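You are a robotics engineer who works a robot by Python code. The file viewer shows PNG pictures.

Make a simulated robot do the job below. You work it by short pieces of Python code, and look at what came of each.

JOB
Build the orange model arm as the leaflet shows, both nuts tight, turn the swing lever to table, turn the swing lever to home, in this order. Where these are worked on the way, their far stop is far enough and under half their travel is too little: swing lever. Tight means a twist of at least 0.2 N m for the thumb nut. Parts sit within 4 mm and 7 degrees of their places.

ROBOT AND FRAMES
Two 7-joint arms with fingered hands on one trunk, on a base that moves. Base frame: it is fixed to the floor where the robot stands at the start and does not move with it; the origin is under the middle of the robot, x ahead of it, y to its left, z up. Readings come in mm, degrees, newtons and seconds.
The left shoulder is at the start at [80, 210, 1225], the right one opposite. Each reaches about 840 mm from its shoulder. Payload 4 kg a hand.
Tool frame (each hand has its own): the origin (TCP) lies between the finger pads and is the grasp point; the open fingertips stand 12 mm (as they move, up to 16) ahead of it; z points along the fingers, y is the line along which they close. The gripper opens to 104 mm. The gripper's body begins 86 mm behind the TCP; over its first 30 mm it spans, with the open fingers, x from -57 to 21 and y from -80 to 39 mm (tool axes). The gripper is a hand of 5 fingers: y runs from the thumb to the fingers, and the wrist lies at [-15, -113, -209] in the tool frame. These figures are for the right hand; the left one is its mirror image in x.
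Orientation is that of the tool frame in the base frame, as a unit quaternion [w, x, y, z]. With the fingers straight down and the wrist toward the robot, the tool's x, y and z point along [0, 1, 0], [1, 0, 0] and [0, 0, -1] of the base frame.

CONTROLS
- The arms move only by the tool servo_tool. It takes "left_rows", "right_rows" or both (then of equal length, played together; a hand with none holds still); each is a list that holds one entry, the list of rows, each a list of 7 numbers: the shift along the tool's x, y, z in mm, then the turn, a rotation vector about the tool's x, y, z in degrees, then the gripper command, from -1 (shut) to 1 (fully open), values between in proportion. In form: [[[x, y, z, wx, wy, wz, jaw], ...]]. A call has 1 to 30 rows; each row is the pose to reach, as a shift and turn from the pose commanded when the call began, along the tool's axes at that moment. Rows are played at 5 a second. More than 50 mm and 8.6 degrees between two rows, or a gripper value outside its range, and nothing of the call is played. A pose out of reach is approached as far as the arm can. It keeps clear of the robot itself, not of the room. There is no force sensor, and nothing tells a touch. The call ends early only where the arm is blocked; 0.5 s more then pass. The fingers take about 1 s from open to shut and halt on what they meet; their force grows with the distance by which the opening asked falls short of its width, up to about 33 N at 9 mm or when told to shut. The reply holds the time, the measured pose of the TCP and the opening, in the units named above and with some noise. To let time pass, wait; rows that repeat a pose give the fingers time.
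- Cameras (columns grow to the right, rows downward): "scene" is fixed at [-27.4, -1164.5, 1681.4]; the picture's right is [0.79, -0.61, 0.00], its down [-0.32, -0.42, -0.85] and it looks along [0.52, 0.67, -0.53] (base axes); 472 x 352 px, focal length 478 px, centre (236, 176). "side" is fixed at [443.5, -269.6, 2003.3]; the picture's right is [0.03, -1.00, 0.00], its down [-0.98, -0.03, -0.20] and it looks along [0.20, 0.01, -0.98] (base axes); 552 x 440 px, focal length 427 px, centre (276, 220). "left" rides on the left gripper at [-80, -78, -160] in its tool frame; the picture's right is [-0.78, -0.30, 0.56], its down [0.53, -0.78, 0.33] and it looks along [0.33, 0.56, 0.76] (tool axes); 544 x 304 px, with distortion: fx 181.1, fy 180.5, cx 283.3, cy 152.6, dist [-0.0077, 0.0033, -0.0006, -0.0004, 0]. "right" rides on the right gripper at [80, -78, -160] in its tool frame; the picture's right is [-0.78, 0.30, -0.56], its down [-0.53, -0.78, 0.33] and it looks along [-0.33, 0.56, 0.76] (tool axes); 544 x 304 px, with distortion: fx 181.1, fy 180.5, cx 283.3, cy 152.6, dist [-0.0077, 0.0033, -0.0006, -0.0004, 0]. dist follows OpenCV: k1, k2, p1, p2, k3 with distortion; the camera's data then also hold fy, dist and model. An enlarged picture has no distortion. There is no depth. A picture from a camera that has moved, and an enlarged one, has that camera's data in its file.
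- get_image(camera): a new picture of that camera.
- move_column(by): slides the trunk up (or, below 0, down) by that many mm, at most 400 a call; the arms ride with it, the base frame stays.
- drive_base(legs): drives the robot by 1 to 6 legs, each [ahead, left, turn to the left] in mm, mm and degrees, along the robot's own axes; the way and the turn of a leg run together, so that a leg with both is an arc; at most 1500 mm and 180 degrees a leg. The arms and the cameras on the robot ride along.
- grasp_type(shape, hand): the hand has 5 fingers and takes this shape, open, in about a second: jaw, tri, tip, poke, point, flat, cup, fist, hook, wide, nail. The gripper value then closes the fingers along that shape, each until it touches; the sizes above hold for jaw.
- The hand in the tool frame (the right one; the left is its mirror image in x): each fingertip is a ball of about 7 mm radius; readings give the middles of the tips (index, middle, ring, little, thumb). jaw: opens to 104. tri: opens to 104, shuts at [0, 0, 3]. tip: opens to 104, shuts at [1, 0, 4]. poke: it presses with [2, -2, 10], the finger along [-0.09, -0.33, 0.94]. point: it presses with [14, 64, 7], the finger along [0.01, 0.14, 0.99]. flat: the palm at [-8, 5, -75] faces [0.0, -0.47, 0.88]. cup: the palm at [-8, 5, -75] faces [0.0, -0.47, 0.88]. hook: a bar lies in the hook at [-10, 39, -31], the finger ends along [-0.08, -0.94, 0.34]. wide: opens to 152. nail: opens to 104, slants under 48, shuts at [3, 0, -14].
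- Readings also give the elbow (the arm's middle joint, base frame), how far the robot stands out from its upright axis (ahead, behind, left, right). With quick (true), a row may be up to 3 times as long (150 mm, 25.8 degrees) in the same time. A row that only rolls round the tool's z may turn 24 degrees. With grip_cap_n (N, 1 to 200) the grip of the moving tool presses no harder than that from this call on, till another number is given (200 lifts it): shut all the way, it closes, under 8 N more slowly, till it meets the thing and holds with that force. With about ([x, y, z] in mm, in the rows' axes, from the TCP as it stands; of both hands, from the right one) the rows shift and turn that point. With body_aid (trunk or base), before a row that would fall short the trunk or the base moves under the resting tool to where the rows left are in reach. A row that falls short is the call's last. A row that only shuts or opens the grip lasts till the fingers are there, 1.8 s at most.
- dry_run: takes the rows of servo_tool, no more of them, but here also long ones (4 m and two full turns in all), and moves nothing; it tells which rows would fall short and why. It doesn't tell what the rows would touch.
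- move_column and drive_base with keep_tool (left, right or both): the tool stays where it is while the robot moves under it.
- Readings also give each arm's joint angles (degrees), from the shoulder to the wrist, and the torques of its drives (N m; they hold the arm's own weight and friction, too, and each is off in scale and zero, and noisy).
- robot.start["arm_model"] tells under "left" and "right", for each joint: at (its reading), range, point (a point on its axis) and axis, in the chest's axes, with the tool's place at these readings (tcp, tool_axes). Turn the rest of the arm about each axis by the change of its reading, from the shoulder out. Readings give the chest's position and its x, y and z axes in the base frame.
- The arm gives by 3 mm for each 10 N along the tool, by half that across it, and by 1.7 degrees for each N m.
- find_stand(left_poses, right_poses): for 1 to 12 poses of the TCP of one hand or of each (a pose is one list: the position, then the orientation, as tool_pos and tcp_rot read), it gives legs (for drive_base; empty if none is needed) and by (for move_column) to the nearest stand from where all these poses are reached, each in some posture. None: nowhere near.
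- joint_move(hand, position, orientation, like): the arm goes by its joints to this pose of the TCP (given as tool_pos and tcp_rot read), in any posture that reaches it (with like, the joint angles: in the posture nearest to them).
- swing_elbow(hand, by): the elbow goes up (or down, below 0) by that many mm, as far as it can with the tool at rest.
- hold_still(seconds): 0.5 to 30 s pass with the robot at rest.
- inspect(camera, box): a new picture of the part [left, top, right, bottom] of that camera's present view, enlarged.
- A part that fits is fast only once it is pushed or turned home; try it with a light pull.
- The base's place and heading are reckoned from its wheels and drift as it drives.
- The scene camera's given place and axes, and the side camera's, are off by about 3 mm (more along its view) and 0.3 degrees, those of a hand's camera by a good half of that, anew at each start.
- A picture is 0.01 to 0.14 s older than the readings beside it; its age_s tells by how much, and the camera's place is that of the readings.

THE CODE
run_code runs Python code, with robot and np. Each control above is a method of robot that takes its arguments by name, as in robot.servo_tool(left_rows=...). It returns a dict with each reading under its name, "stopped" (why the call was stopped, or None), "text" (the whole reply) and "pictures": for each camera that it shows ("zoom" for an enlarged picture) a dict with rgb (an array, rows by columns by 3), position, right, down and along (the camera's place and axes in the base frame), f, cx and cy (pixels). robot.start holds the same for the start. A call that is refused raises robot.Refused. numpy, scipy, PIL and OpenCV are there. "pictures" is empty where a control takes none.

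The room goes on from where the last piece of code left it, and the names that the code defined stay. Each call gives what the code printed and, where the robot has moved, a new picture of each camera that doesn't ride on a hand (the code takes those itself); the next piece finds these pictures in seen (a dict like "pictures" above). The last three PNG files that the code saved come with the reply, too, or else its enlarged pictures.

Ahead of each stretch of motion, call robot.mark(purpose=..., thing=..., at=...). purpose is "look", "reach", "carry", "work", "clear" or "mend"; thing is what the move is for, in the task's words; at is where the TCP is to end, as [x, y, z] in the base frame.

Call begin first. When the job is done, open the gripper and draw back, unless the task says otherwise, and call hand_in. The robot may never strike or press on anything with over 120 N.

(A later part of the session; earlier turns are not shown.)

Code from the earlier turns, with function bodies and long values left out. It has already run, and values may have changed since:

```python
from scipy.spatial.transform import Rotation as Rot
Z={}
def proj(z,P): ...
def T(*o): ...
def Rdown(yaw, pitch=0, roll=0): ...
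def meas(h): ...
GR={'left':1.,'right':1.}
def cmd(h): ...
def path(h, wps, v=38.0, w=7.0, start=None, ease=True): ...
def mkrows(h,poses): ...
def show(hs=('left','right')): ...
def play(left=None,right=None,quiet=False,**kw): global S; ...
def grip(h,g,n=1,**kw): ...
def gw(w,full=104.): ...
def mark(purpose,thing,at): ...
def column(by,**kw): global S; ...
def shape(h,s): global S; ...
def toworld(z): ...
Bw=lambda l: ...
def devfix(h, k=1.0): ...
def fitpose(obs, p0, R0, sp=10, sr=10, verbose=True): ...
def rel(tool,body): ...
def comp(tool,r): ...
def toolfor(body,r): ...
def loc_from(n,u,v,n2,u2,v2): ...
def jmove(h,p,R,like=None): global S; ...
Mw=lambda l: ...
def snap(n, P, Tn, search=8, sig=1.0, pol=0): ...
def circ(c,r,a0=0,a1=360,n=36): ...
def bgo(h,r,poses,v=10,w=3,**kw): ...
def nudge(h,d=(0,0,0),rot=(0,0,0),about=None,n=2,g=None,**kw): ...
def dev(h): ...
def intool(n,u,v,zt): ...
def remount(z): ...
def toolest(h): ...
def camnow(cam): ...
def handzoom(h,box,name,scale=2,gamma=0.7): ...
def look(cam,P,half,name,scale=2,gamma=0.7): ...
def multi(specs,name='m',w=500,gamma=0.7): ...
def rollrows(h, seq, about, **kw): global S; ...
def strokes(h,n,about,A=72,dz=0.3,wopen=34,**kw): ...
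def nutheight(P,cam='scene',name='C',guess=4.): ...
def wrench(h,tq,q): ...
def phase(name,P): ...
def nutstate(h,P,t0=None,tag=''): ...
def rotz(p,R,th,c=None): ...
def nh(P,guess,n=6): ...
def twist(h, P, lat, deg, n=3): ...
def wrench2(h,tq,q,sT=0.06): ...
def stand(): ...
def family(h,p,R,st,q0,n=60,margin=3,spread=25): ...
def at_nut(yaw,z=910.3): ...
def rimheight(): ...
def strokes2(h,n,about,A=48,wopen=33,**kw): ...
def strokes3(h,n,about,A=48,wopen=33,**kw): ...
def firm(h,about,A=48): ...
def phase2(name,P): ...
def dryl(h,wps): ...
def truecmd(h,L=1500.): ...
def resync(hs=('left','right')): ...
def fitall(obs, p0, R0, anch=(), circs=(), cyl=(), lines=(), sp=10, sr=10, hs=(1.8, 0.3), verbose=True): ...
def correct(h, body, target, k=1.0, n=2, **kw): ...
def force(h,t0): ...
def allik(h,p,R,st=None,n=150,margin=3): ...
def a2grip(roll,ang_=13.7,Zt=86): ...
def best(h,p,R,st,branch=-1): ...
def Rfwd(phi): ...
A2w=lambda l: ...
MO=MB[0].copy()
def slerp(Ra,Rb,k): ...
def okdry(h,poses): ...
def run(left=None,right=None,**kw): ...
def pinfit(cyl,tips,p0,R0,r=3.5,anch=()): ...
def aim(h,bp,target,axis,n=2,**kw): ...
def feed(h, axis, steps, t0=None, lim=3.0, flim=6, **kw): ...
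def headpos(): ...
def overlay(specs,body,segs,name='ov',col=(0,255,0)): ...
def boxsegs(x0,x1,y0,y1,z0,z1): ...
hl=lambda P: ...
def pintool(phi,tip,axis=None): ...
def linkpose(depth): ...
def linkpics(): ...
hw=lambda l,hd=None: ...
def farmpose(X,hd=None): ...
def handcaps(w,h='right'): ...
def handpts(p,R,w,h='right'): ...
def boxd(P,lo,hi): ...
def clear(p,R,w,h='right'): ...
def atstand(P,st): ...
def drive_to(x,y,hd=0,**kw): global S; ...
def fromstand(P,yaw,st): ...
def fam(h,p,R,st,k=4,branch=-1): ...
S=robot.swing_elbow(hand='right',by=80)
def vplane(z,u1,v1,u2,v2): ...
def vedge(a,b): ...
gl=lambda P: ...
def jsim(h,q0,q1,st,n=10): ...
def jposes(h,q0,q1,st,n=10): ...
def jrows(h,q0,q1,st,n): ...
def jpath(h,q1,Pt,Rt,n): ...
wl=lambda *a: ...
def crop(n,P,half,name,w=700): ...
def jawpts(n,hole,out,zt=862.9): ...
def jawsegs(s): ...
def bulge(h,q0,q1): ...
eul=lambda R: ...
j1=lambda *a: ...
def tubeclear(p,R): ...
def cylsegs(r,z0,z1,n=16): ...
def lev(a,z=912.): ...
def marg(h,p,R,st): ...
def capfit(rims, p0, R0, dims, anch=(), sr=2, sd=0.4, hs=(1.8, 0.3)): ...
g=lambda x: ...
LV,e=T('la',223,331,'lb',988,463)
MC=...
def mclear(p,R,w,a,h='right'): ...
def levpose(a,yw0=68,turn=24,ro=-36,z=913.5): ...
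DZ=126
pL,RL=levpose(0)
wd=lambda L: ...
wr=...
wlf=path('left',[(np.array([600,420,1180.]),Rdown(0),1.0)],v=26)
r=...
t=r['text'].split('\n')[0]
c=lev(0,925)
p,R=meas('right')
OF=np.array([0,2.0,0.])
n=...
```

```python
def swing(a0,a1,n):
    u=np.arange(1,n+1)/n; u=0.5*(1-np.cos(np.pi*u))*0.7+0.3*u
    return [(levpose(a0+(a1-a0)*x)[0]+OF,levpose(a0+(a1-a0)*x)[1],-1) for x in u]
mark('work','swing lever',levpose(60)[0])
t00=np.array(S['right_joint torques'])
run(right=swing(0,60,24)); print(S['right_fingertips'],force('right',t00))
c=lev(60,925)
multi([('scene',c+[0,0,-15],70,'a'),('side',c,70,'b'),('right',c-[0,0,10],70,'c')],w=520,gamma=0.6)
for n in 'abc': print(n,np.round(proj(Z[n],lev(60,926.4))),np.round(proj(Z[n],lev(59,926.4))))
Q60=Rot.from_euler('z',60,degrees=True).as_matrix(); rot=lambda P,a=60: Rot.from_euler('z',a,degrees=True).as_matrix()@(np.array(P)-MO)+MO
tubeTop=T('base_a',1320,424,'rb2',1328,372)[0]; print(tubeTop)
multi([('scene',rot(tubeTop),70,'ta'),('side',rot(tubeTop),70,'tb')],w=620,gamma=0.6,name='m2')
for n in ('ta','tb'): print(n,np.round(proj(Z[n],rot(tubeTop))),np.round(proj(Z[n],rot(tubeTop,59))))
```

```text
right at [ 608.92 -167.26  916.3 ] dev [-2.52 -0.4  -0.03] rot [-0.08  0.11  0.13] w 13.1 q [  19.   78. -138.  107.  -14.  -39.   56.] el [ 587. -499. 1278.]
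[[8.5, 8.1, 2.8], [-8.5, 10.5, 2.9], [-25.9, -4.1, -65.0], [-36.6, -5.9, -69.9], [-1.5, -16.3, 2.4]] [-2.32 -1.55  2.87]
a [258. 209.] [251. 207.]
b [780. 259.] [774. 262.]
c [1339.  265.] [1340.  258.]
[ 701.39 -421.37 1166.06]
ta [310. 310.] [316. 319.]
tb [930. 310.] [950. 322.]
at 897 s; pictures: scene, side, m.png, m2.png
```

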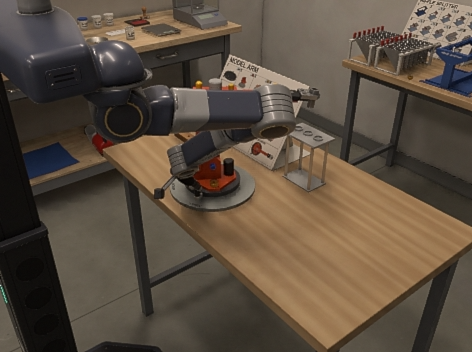

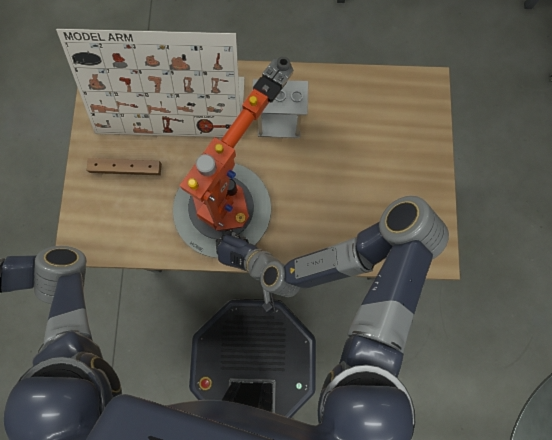

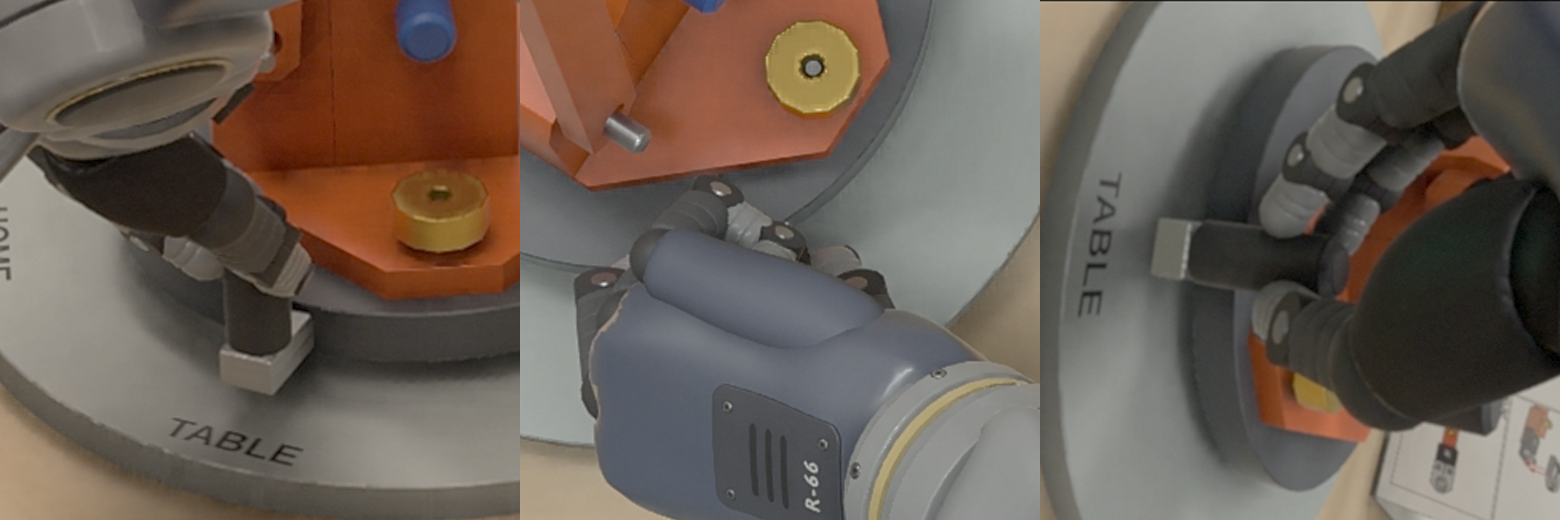

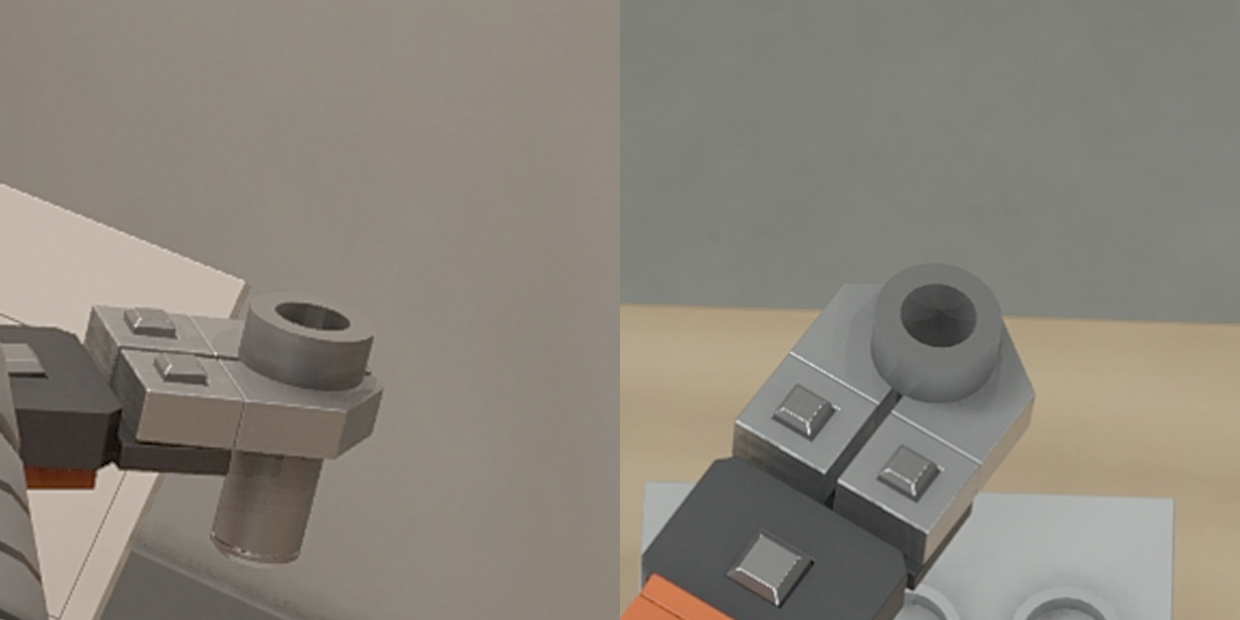

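```python
t01=np.array(S['right_joint torques'])
play(right=swing(60,61.8,3)); print(S['right_fingertips'],force('right',t01))
multi([('side',rot(tubeTop),70,'tb'),('right',c-[0,0,10],70,'c')],w=620,gamma=0.6,name='m2')
for a in (59,60,61,62): print(a,np.round(proj(Z['tb'],rot(tubeTop,a))))
```

```text
right at [ 609.19 -168.67  917.4 ] dev [-3.92  1.03  1.07] rot [-0.05  0.47  0.02] w 13.2 q [  20.   79. -138.  107.  -15.  -37.   56.] el [ 589. -504. 1282.]
[[8.3, 9.4, 2.1], [-8.9, 12.3, 4.4], [-25.9, -4.1, -65.0], [-36.6, -5.9, -69.9], [-0.1, -15.1, 2.1]] [ 0.75 -3.92  2.54]
59 [330. 322.]
60 [310. 310.]
61 [290. 299.]
62 [270. 288.]
at 898 s; pictures: scene, side, m2.png
```

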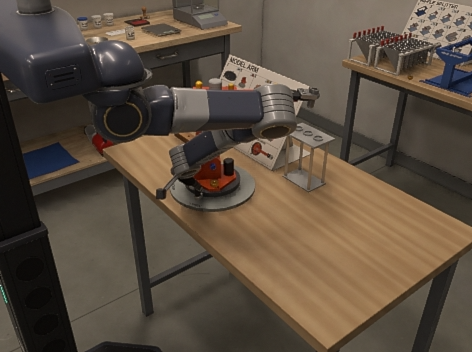

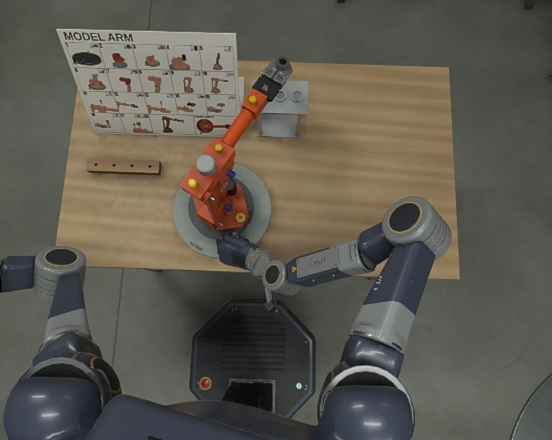

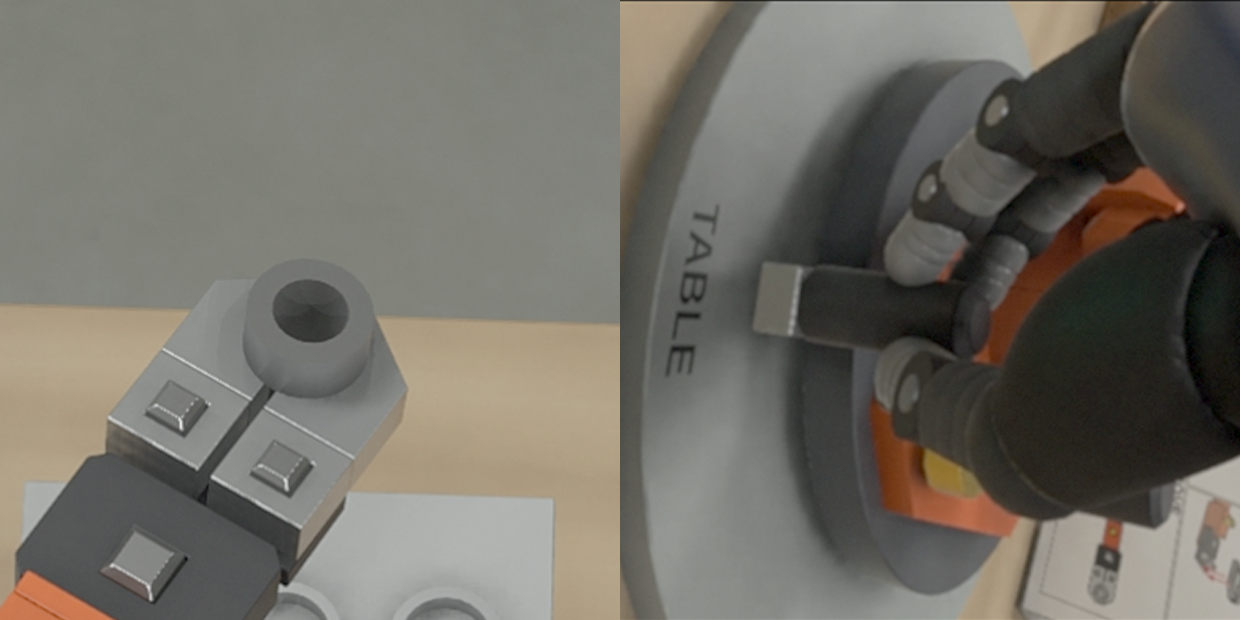

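```python
mark('work','swing lever',levpose(0)[0])
rows=swing(61.8,1.0,24)+[(levpose(a)[0]+OF,levpose(a)[1],-1) for a in (0.2,-0.6,-1.3)]
run(right=rows); print(S['right_fingertips'],force('right',t00))
c=lev(0,925)
multi([('scene',c+[-10,0,-5],50,'a'),('side',tubeTop,60,'b'),('right',c-[0,0,10],60,'c')],w=520,gamma=0.6)
print(np.round(proj(Z['a'],LV)),[np.round(proj(Z['b'],rot(tubeTop,a))) for a in (0,1)])
```

```text
right at [609.05 -60.63 916.3 ] dev [-4.32 -0.61 -0.03] rot [-0.14  0.27  0.04] w 9.6 q [ -10.   67. -118.   90.   10.  -68.   56.] el [ 586. -364. 1219.]
[[8.7, 8.4, 3.0], [-8.0, 10.6, 3.7], [-25.9, -4.1, -65.0], [-36.6, -5.9, -69.9], [1.5, -16.8, 3.4]] [ 2.95  1.39 -0.3 ]
[302. 215.] [array([780., 260.]), array([780., 238.])]
at 904 s; pictures: scene, side, m.png
```

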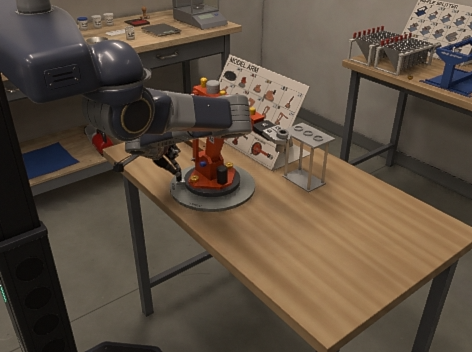

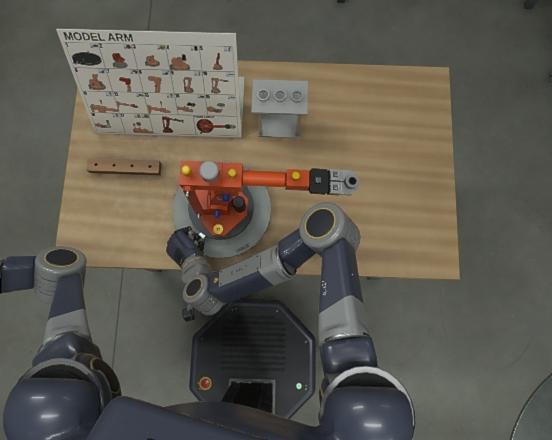

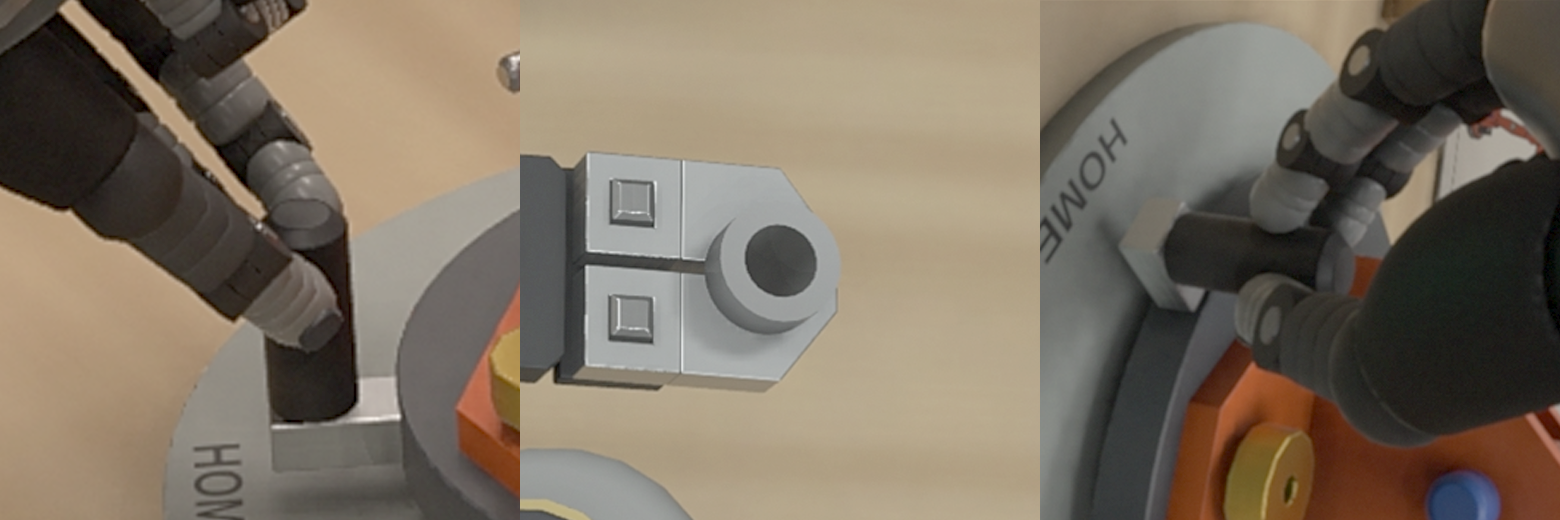

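```python
show()
p0,R0=cmd('right'); print(p0, R0, GR)
print(S['chest position'])
pa=p0+np.array([-3.,0,0])
rel=[(pa,R0,gw(38))]
h1=pa-R0[:,2]*45
print('h1',h1)
cands={
 'A':[(h1,R0,gw(45)),(np.array([545,-30,1010.]),Rdown(68,0,-30),gw(80)),(np.array([520,-10,1040.]),Rdown(68,0,-25),1.)],
 'B':[(h1,R0,gw(45)),(np.array([555,-40,1005.]),R0,1.)],
}
for k,w_ in cands.items():
    L=path('right',w_,start=(pa,R0,gw(38)))
    print(k,len(L),wd(L),[mclear(p,R,(g+1)*52,0) for p,R,g in L])
    r=robot.dry_run(right_rows=[mkrows('right',L)]); print(r['text'][:400])
print(MC)
```

```text
left at [ 599.89  419.16 1054.8 ] dev [-0.77 -0.62  0.38] rot [-0.06 -0.32 -0.24] w 100.9 q [  40.   55.   47.   73.   -1. -106.  -76.] el [ 480.  165. 1144.]
right at [609.05 -60.63 916.3 ] dev [-4.32 -0.61 -0.03] rot [-0.14  0.27  0.04] w 9.6 q [ -10.   67. -118.   90.   10.  -68.   56.] el [ 586. -364. 1219.]
[613.36 -60.02 916.33] [[-0.75  0.38  0.54]
 [ 0.31  0.92 -0.23]
 [-0.59  0.   -0.81]] {'left': 1.0, 'right': -1}
[223.0, -191.7, 1327.4]
h1 [585.93 -49.89 952.74]
A 6 [471, 451, 429, 411, 399, 395] [(38, 2, 914), (62, 0, 940), (79, 4, 966), (97, 4, 991), (116, 4, 1015), (126, 4, 1026)]
every row is in reach
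right fingertips at the last pose, as now bent (base frame): [[511.0, 6.0, 1034.0], [526.0, 4.0, 1040.0], [509.0, -6.0, 1110.0], [515.0, -10.0, 1119.0], [509.0, -18.0, 1037.0]]
B 4 [470, 448, 426, 416] [(40, 2, 915), (65, 4, 944), (84, 4, 974), (93, 4, 989)]
every row is in reach
right fingertips at the last pose, as now bent (base frame): [[548.0, -23.0, 998.0], [562.0, -25.0, 1007.0], [532.0, -30.0, 1073.0], [537.0, -34.0, 1084.0], [545.0, -48.0, 1002.0]]
[(array([659.  , -71.26, 944.94]), array([679.  , -71.26, 944.94]), 4), (array([ 670.78, -117.04,  945.63]), array([ 684.78, -117.04,  945.63]), 9), (array([ 637.43, -117.48,  903.47]), array([ 637.43, -117.48,  905.47]), 15), (array([ 703.78, -169.99,  931.58]), array([ 703.78, -169.99,  901.58]), 18), (array([673., -80., 925.]), array([ 673.,  -84., 1170.]), 12), (array([ 662.,  -84., 1160.]), array([ 655.,  -84., 1160.]), 4), (array([ 700., -100.,  900.]), array([ 700., -100.,  950.]), 35), (array([ 704., -125.,  900.]), array([ 704., -150., 1100.]), 32), (array([ 668., -160., 1118.]), array([ 680., -160., 1118.]), 9), (array([ 704.,  -92., 1150.]), array([ 704., -180., 1150.]), 36), (array([ 704., -180., 1155.]), array([ 703., -420., 1145.]), 30)]
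at 904 s; pictures: scene, side
```

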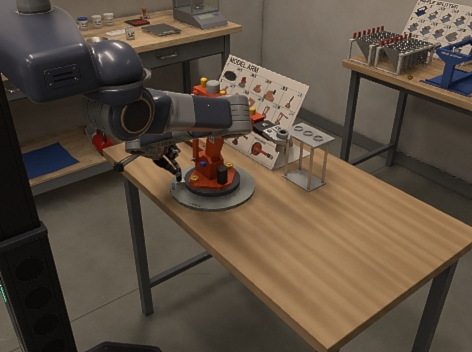

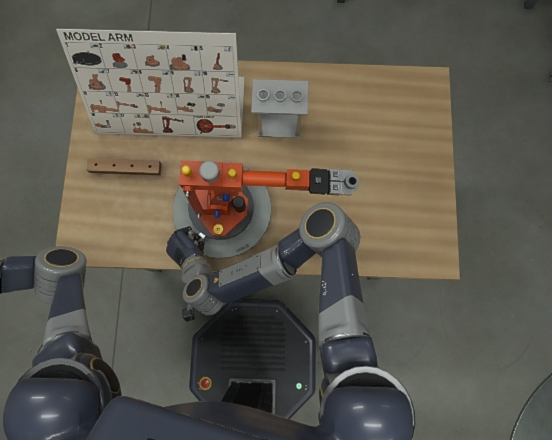

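```python
multi([('scene',(600,-200,1050),450,'a'),('side',(600,-200,1000),450,'b')],w=700,name='m')
```

```text
at 904 s; pictures: m.png
```

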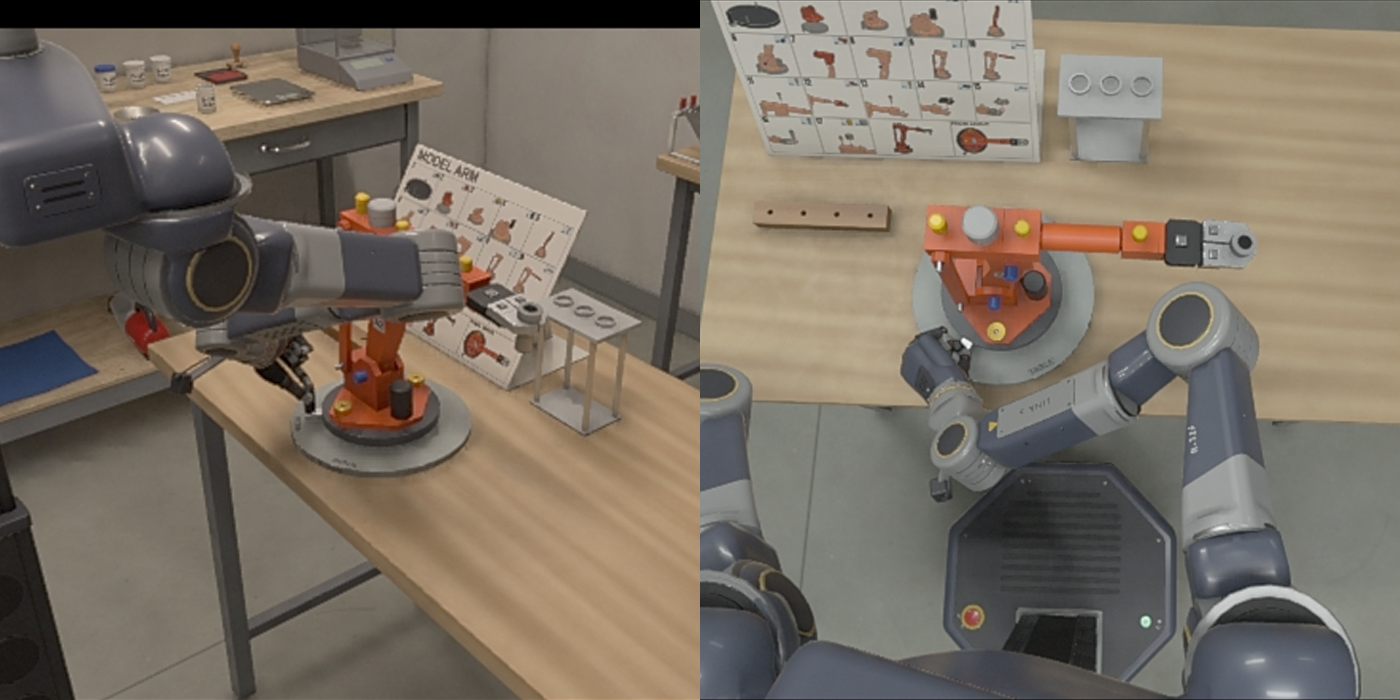

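```python
h2=pa-R0[:,2]*60
mark('clear','swing lever',h2+np.array([0,0,126.]))
play(right=[(pa,R0,gw(38)),(pa,R0,gw(38))])
L=path('right',[(pa-R0[:,2]*30,R0,gw(42)),(h2,R0,gw(90))],v=22.)
print(wd(L),[mclear(p,R,(g+1)*52,0) for p,R,g in L])
run(right=L)
column(126)
show()
multi([('scene',(680,-200,1020),300,'a'),('side',(680,-220,1020),300,'b')],w=700,name='m')
```

```text
right at [609.74 -60.95 916.9 ] dev [-0.62 -0.93  0.57] rot [-0.21  0.13  0.13] w 26.0 q [ -10.   67. -118.   90.   10.  -68.   56.] el [ 582. -361. 1220.]
[475, 462, 450, 445] [(34, 2, 909), (49, 0, 925), (63, 4, 941), (69, 4, 949)]
right at [576.69 -46.9  964.6 ] dev [-1.1  -0.38 -0.27] rot [-0.23  0.18  0.26] w 88.7 q [ -13.   70. -113.   98.   15.  -78.   54.] el [ 588. -343. 1229.]
None [224.2, -191.5, 1452.9]
left at [ 601.81  419.81 1178.2 ] dev [ 1.14  0.03 -2.22] rot [-0.06 -0.32 -0.24] w 100.9 q [  39.   55.   48.   73.   -1. -106.  -76.] el [ 482.  164. 1268.]
right at [ 576.9  -46.2 1091.7] dev [-0.26  0.4   0.49] rot [-0.21  0.17  0.25] w 90.1 q [ -14.   70. -113.   97.   15.  -78.   54.] el [ 588. -345. 1361.]
at 908 s; pictures: scene, side, m.png
```

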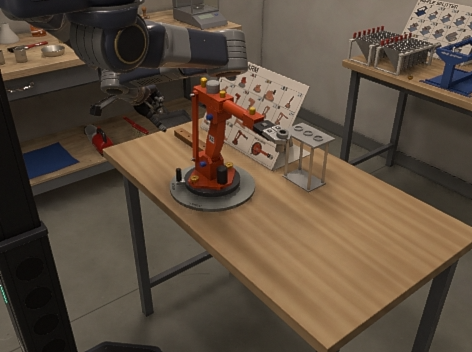

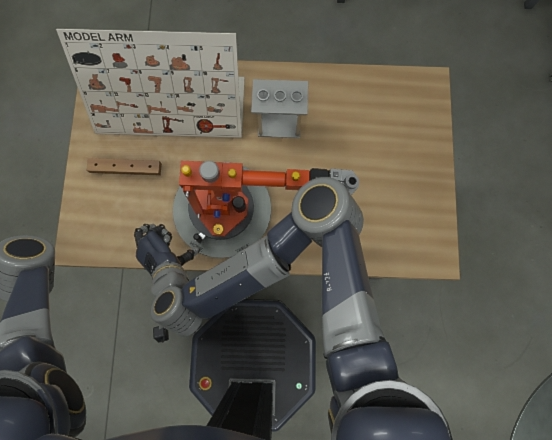

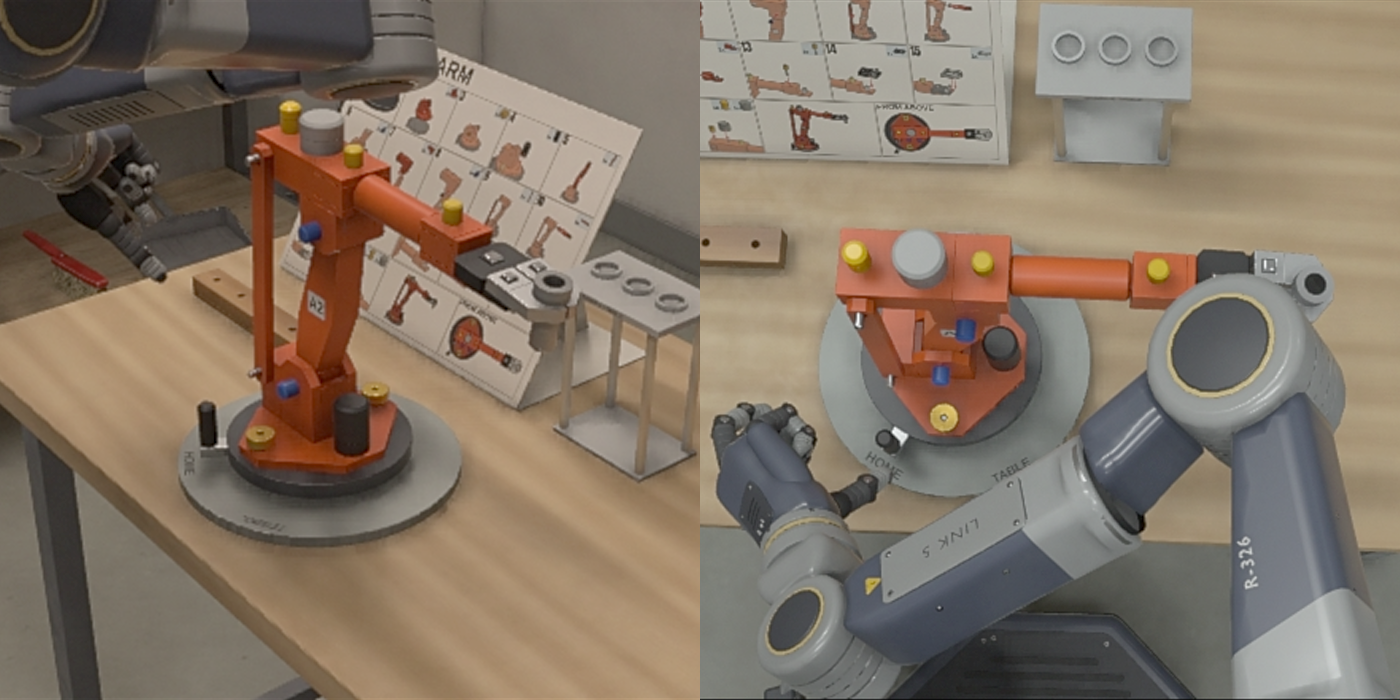

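```python
multi([('side',LV,45,'a'),('side',tubeTop,60,'b'),('side',(690,-120,1170),80,'c')],w=520,name='m1')
for n,P in (('a',LV),('b',tubeTop)): print(n,proj(Z[n],np.array(P)))
multi([('scene',(670,-140,920),110,'d'),('scene',(690,-140,1130),110,'e'),('scene',(700,-370,1140),100,'f')],w=520,name='m2')
print('d',proj(Z['d'],np.array(LV)),'f',proj(Z['f'],np.array(tubeTop)))
print([ (k,mclear(*meas('right'),90,0)) for k in [0]])
```

```text
a [260. 260.]
b [780. 260.]
d [ 51.48 217.32] f [1397.52  245.32]
[(0, (64, 5, 1076))]
at 908 s; pictures: m1.png, m2.png
```

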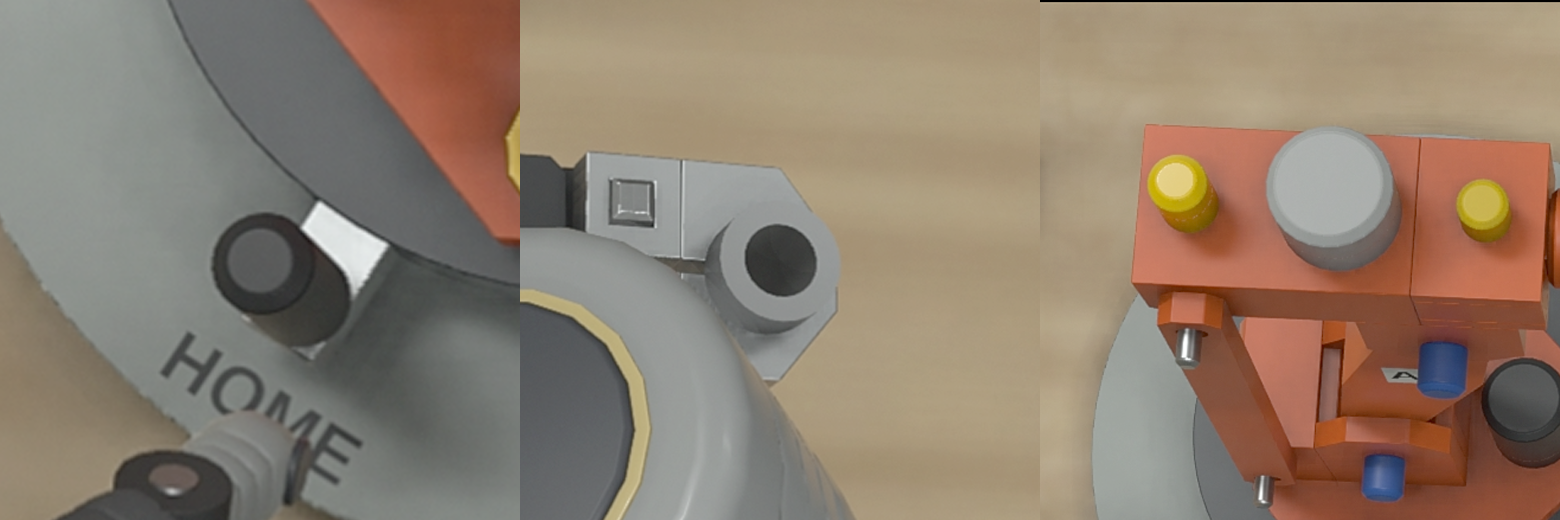

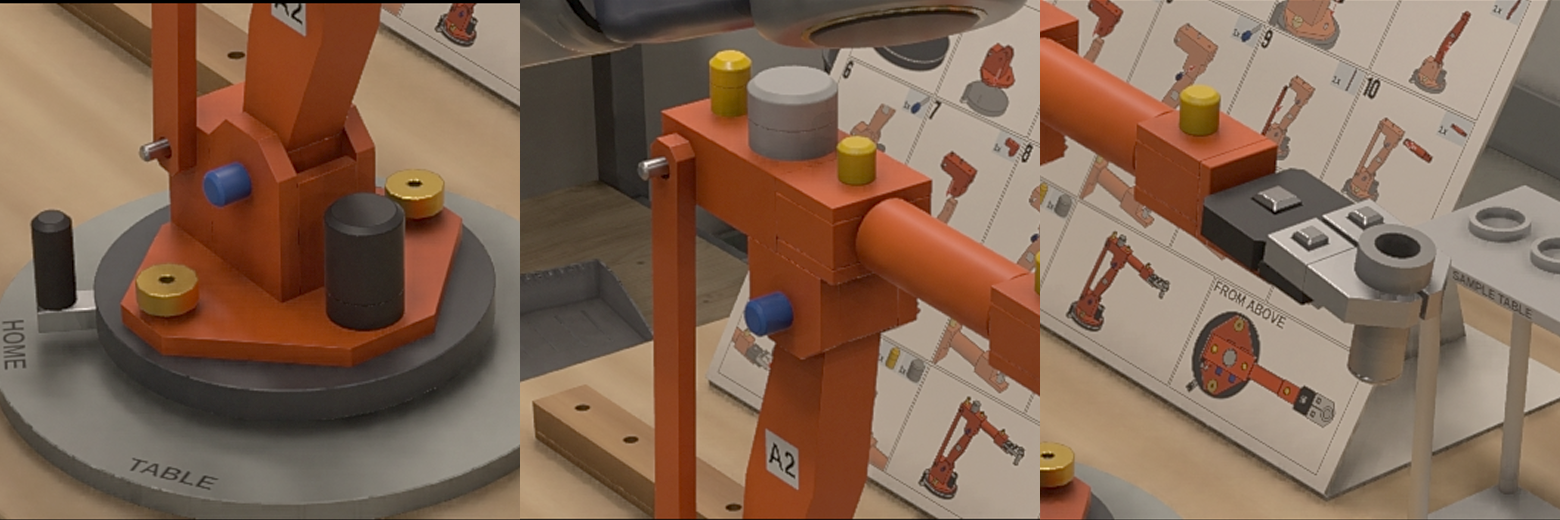

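```python
p,R=cmd('right')
mark('clear','model arm',p+np.array([-140.,0,0]))
S=robot.drive_base(legs=[[-140,0,0]]); print(S['stopped']); print(S['text'][:300])
multi([('scene',(680,-220,1030),260,'a'),('side',(680,-230,1030),260,'b')],w=750,name='m')
print(proj(Z['b'],np.array(LV)),proj(Z['b'],np.array(tubeTop)))
```

```text
None
t: 910.0
left_tool_pos: [438.4, 424.6, 1181.1]
left_tcp_rot: [0.003, 0.698, 0.716, 0.002]
left_gripper_width: 100.8
left_shape: tri
left_fingertips: [[-9.9, 58.1, 3.1], [7.7, 58.4, 3.7], [25.6, -6.4, -55.6], [36.2, -8.9, -60.9], [0.2, -60.4, 2.3]]
left_joint angles: [39.5, 54.8, 47.4, 72.8, -1.1, -1
[908.1  485.86] [1435.95  297.04]
at 910 s; pictures: scene, side, m.png
```

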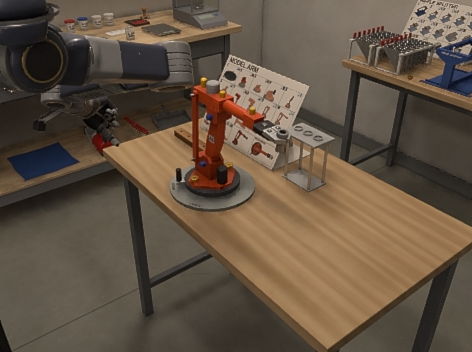

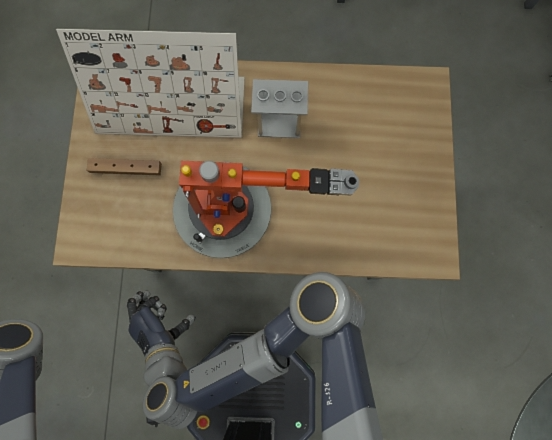

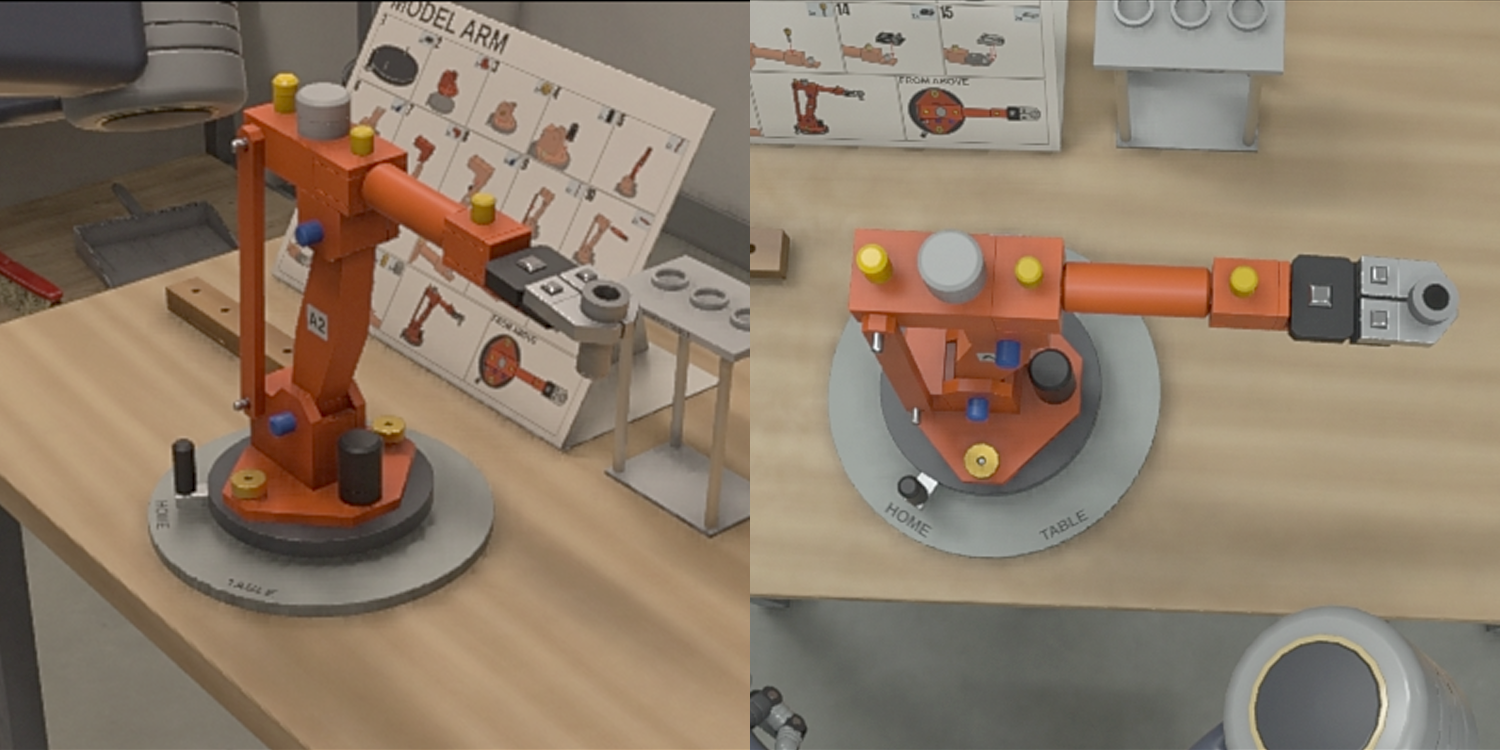

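Request:
hand_in()

```text
Handed in.
```

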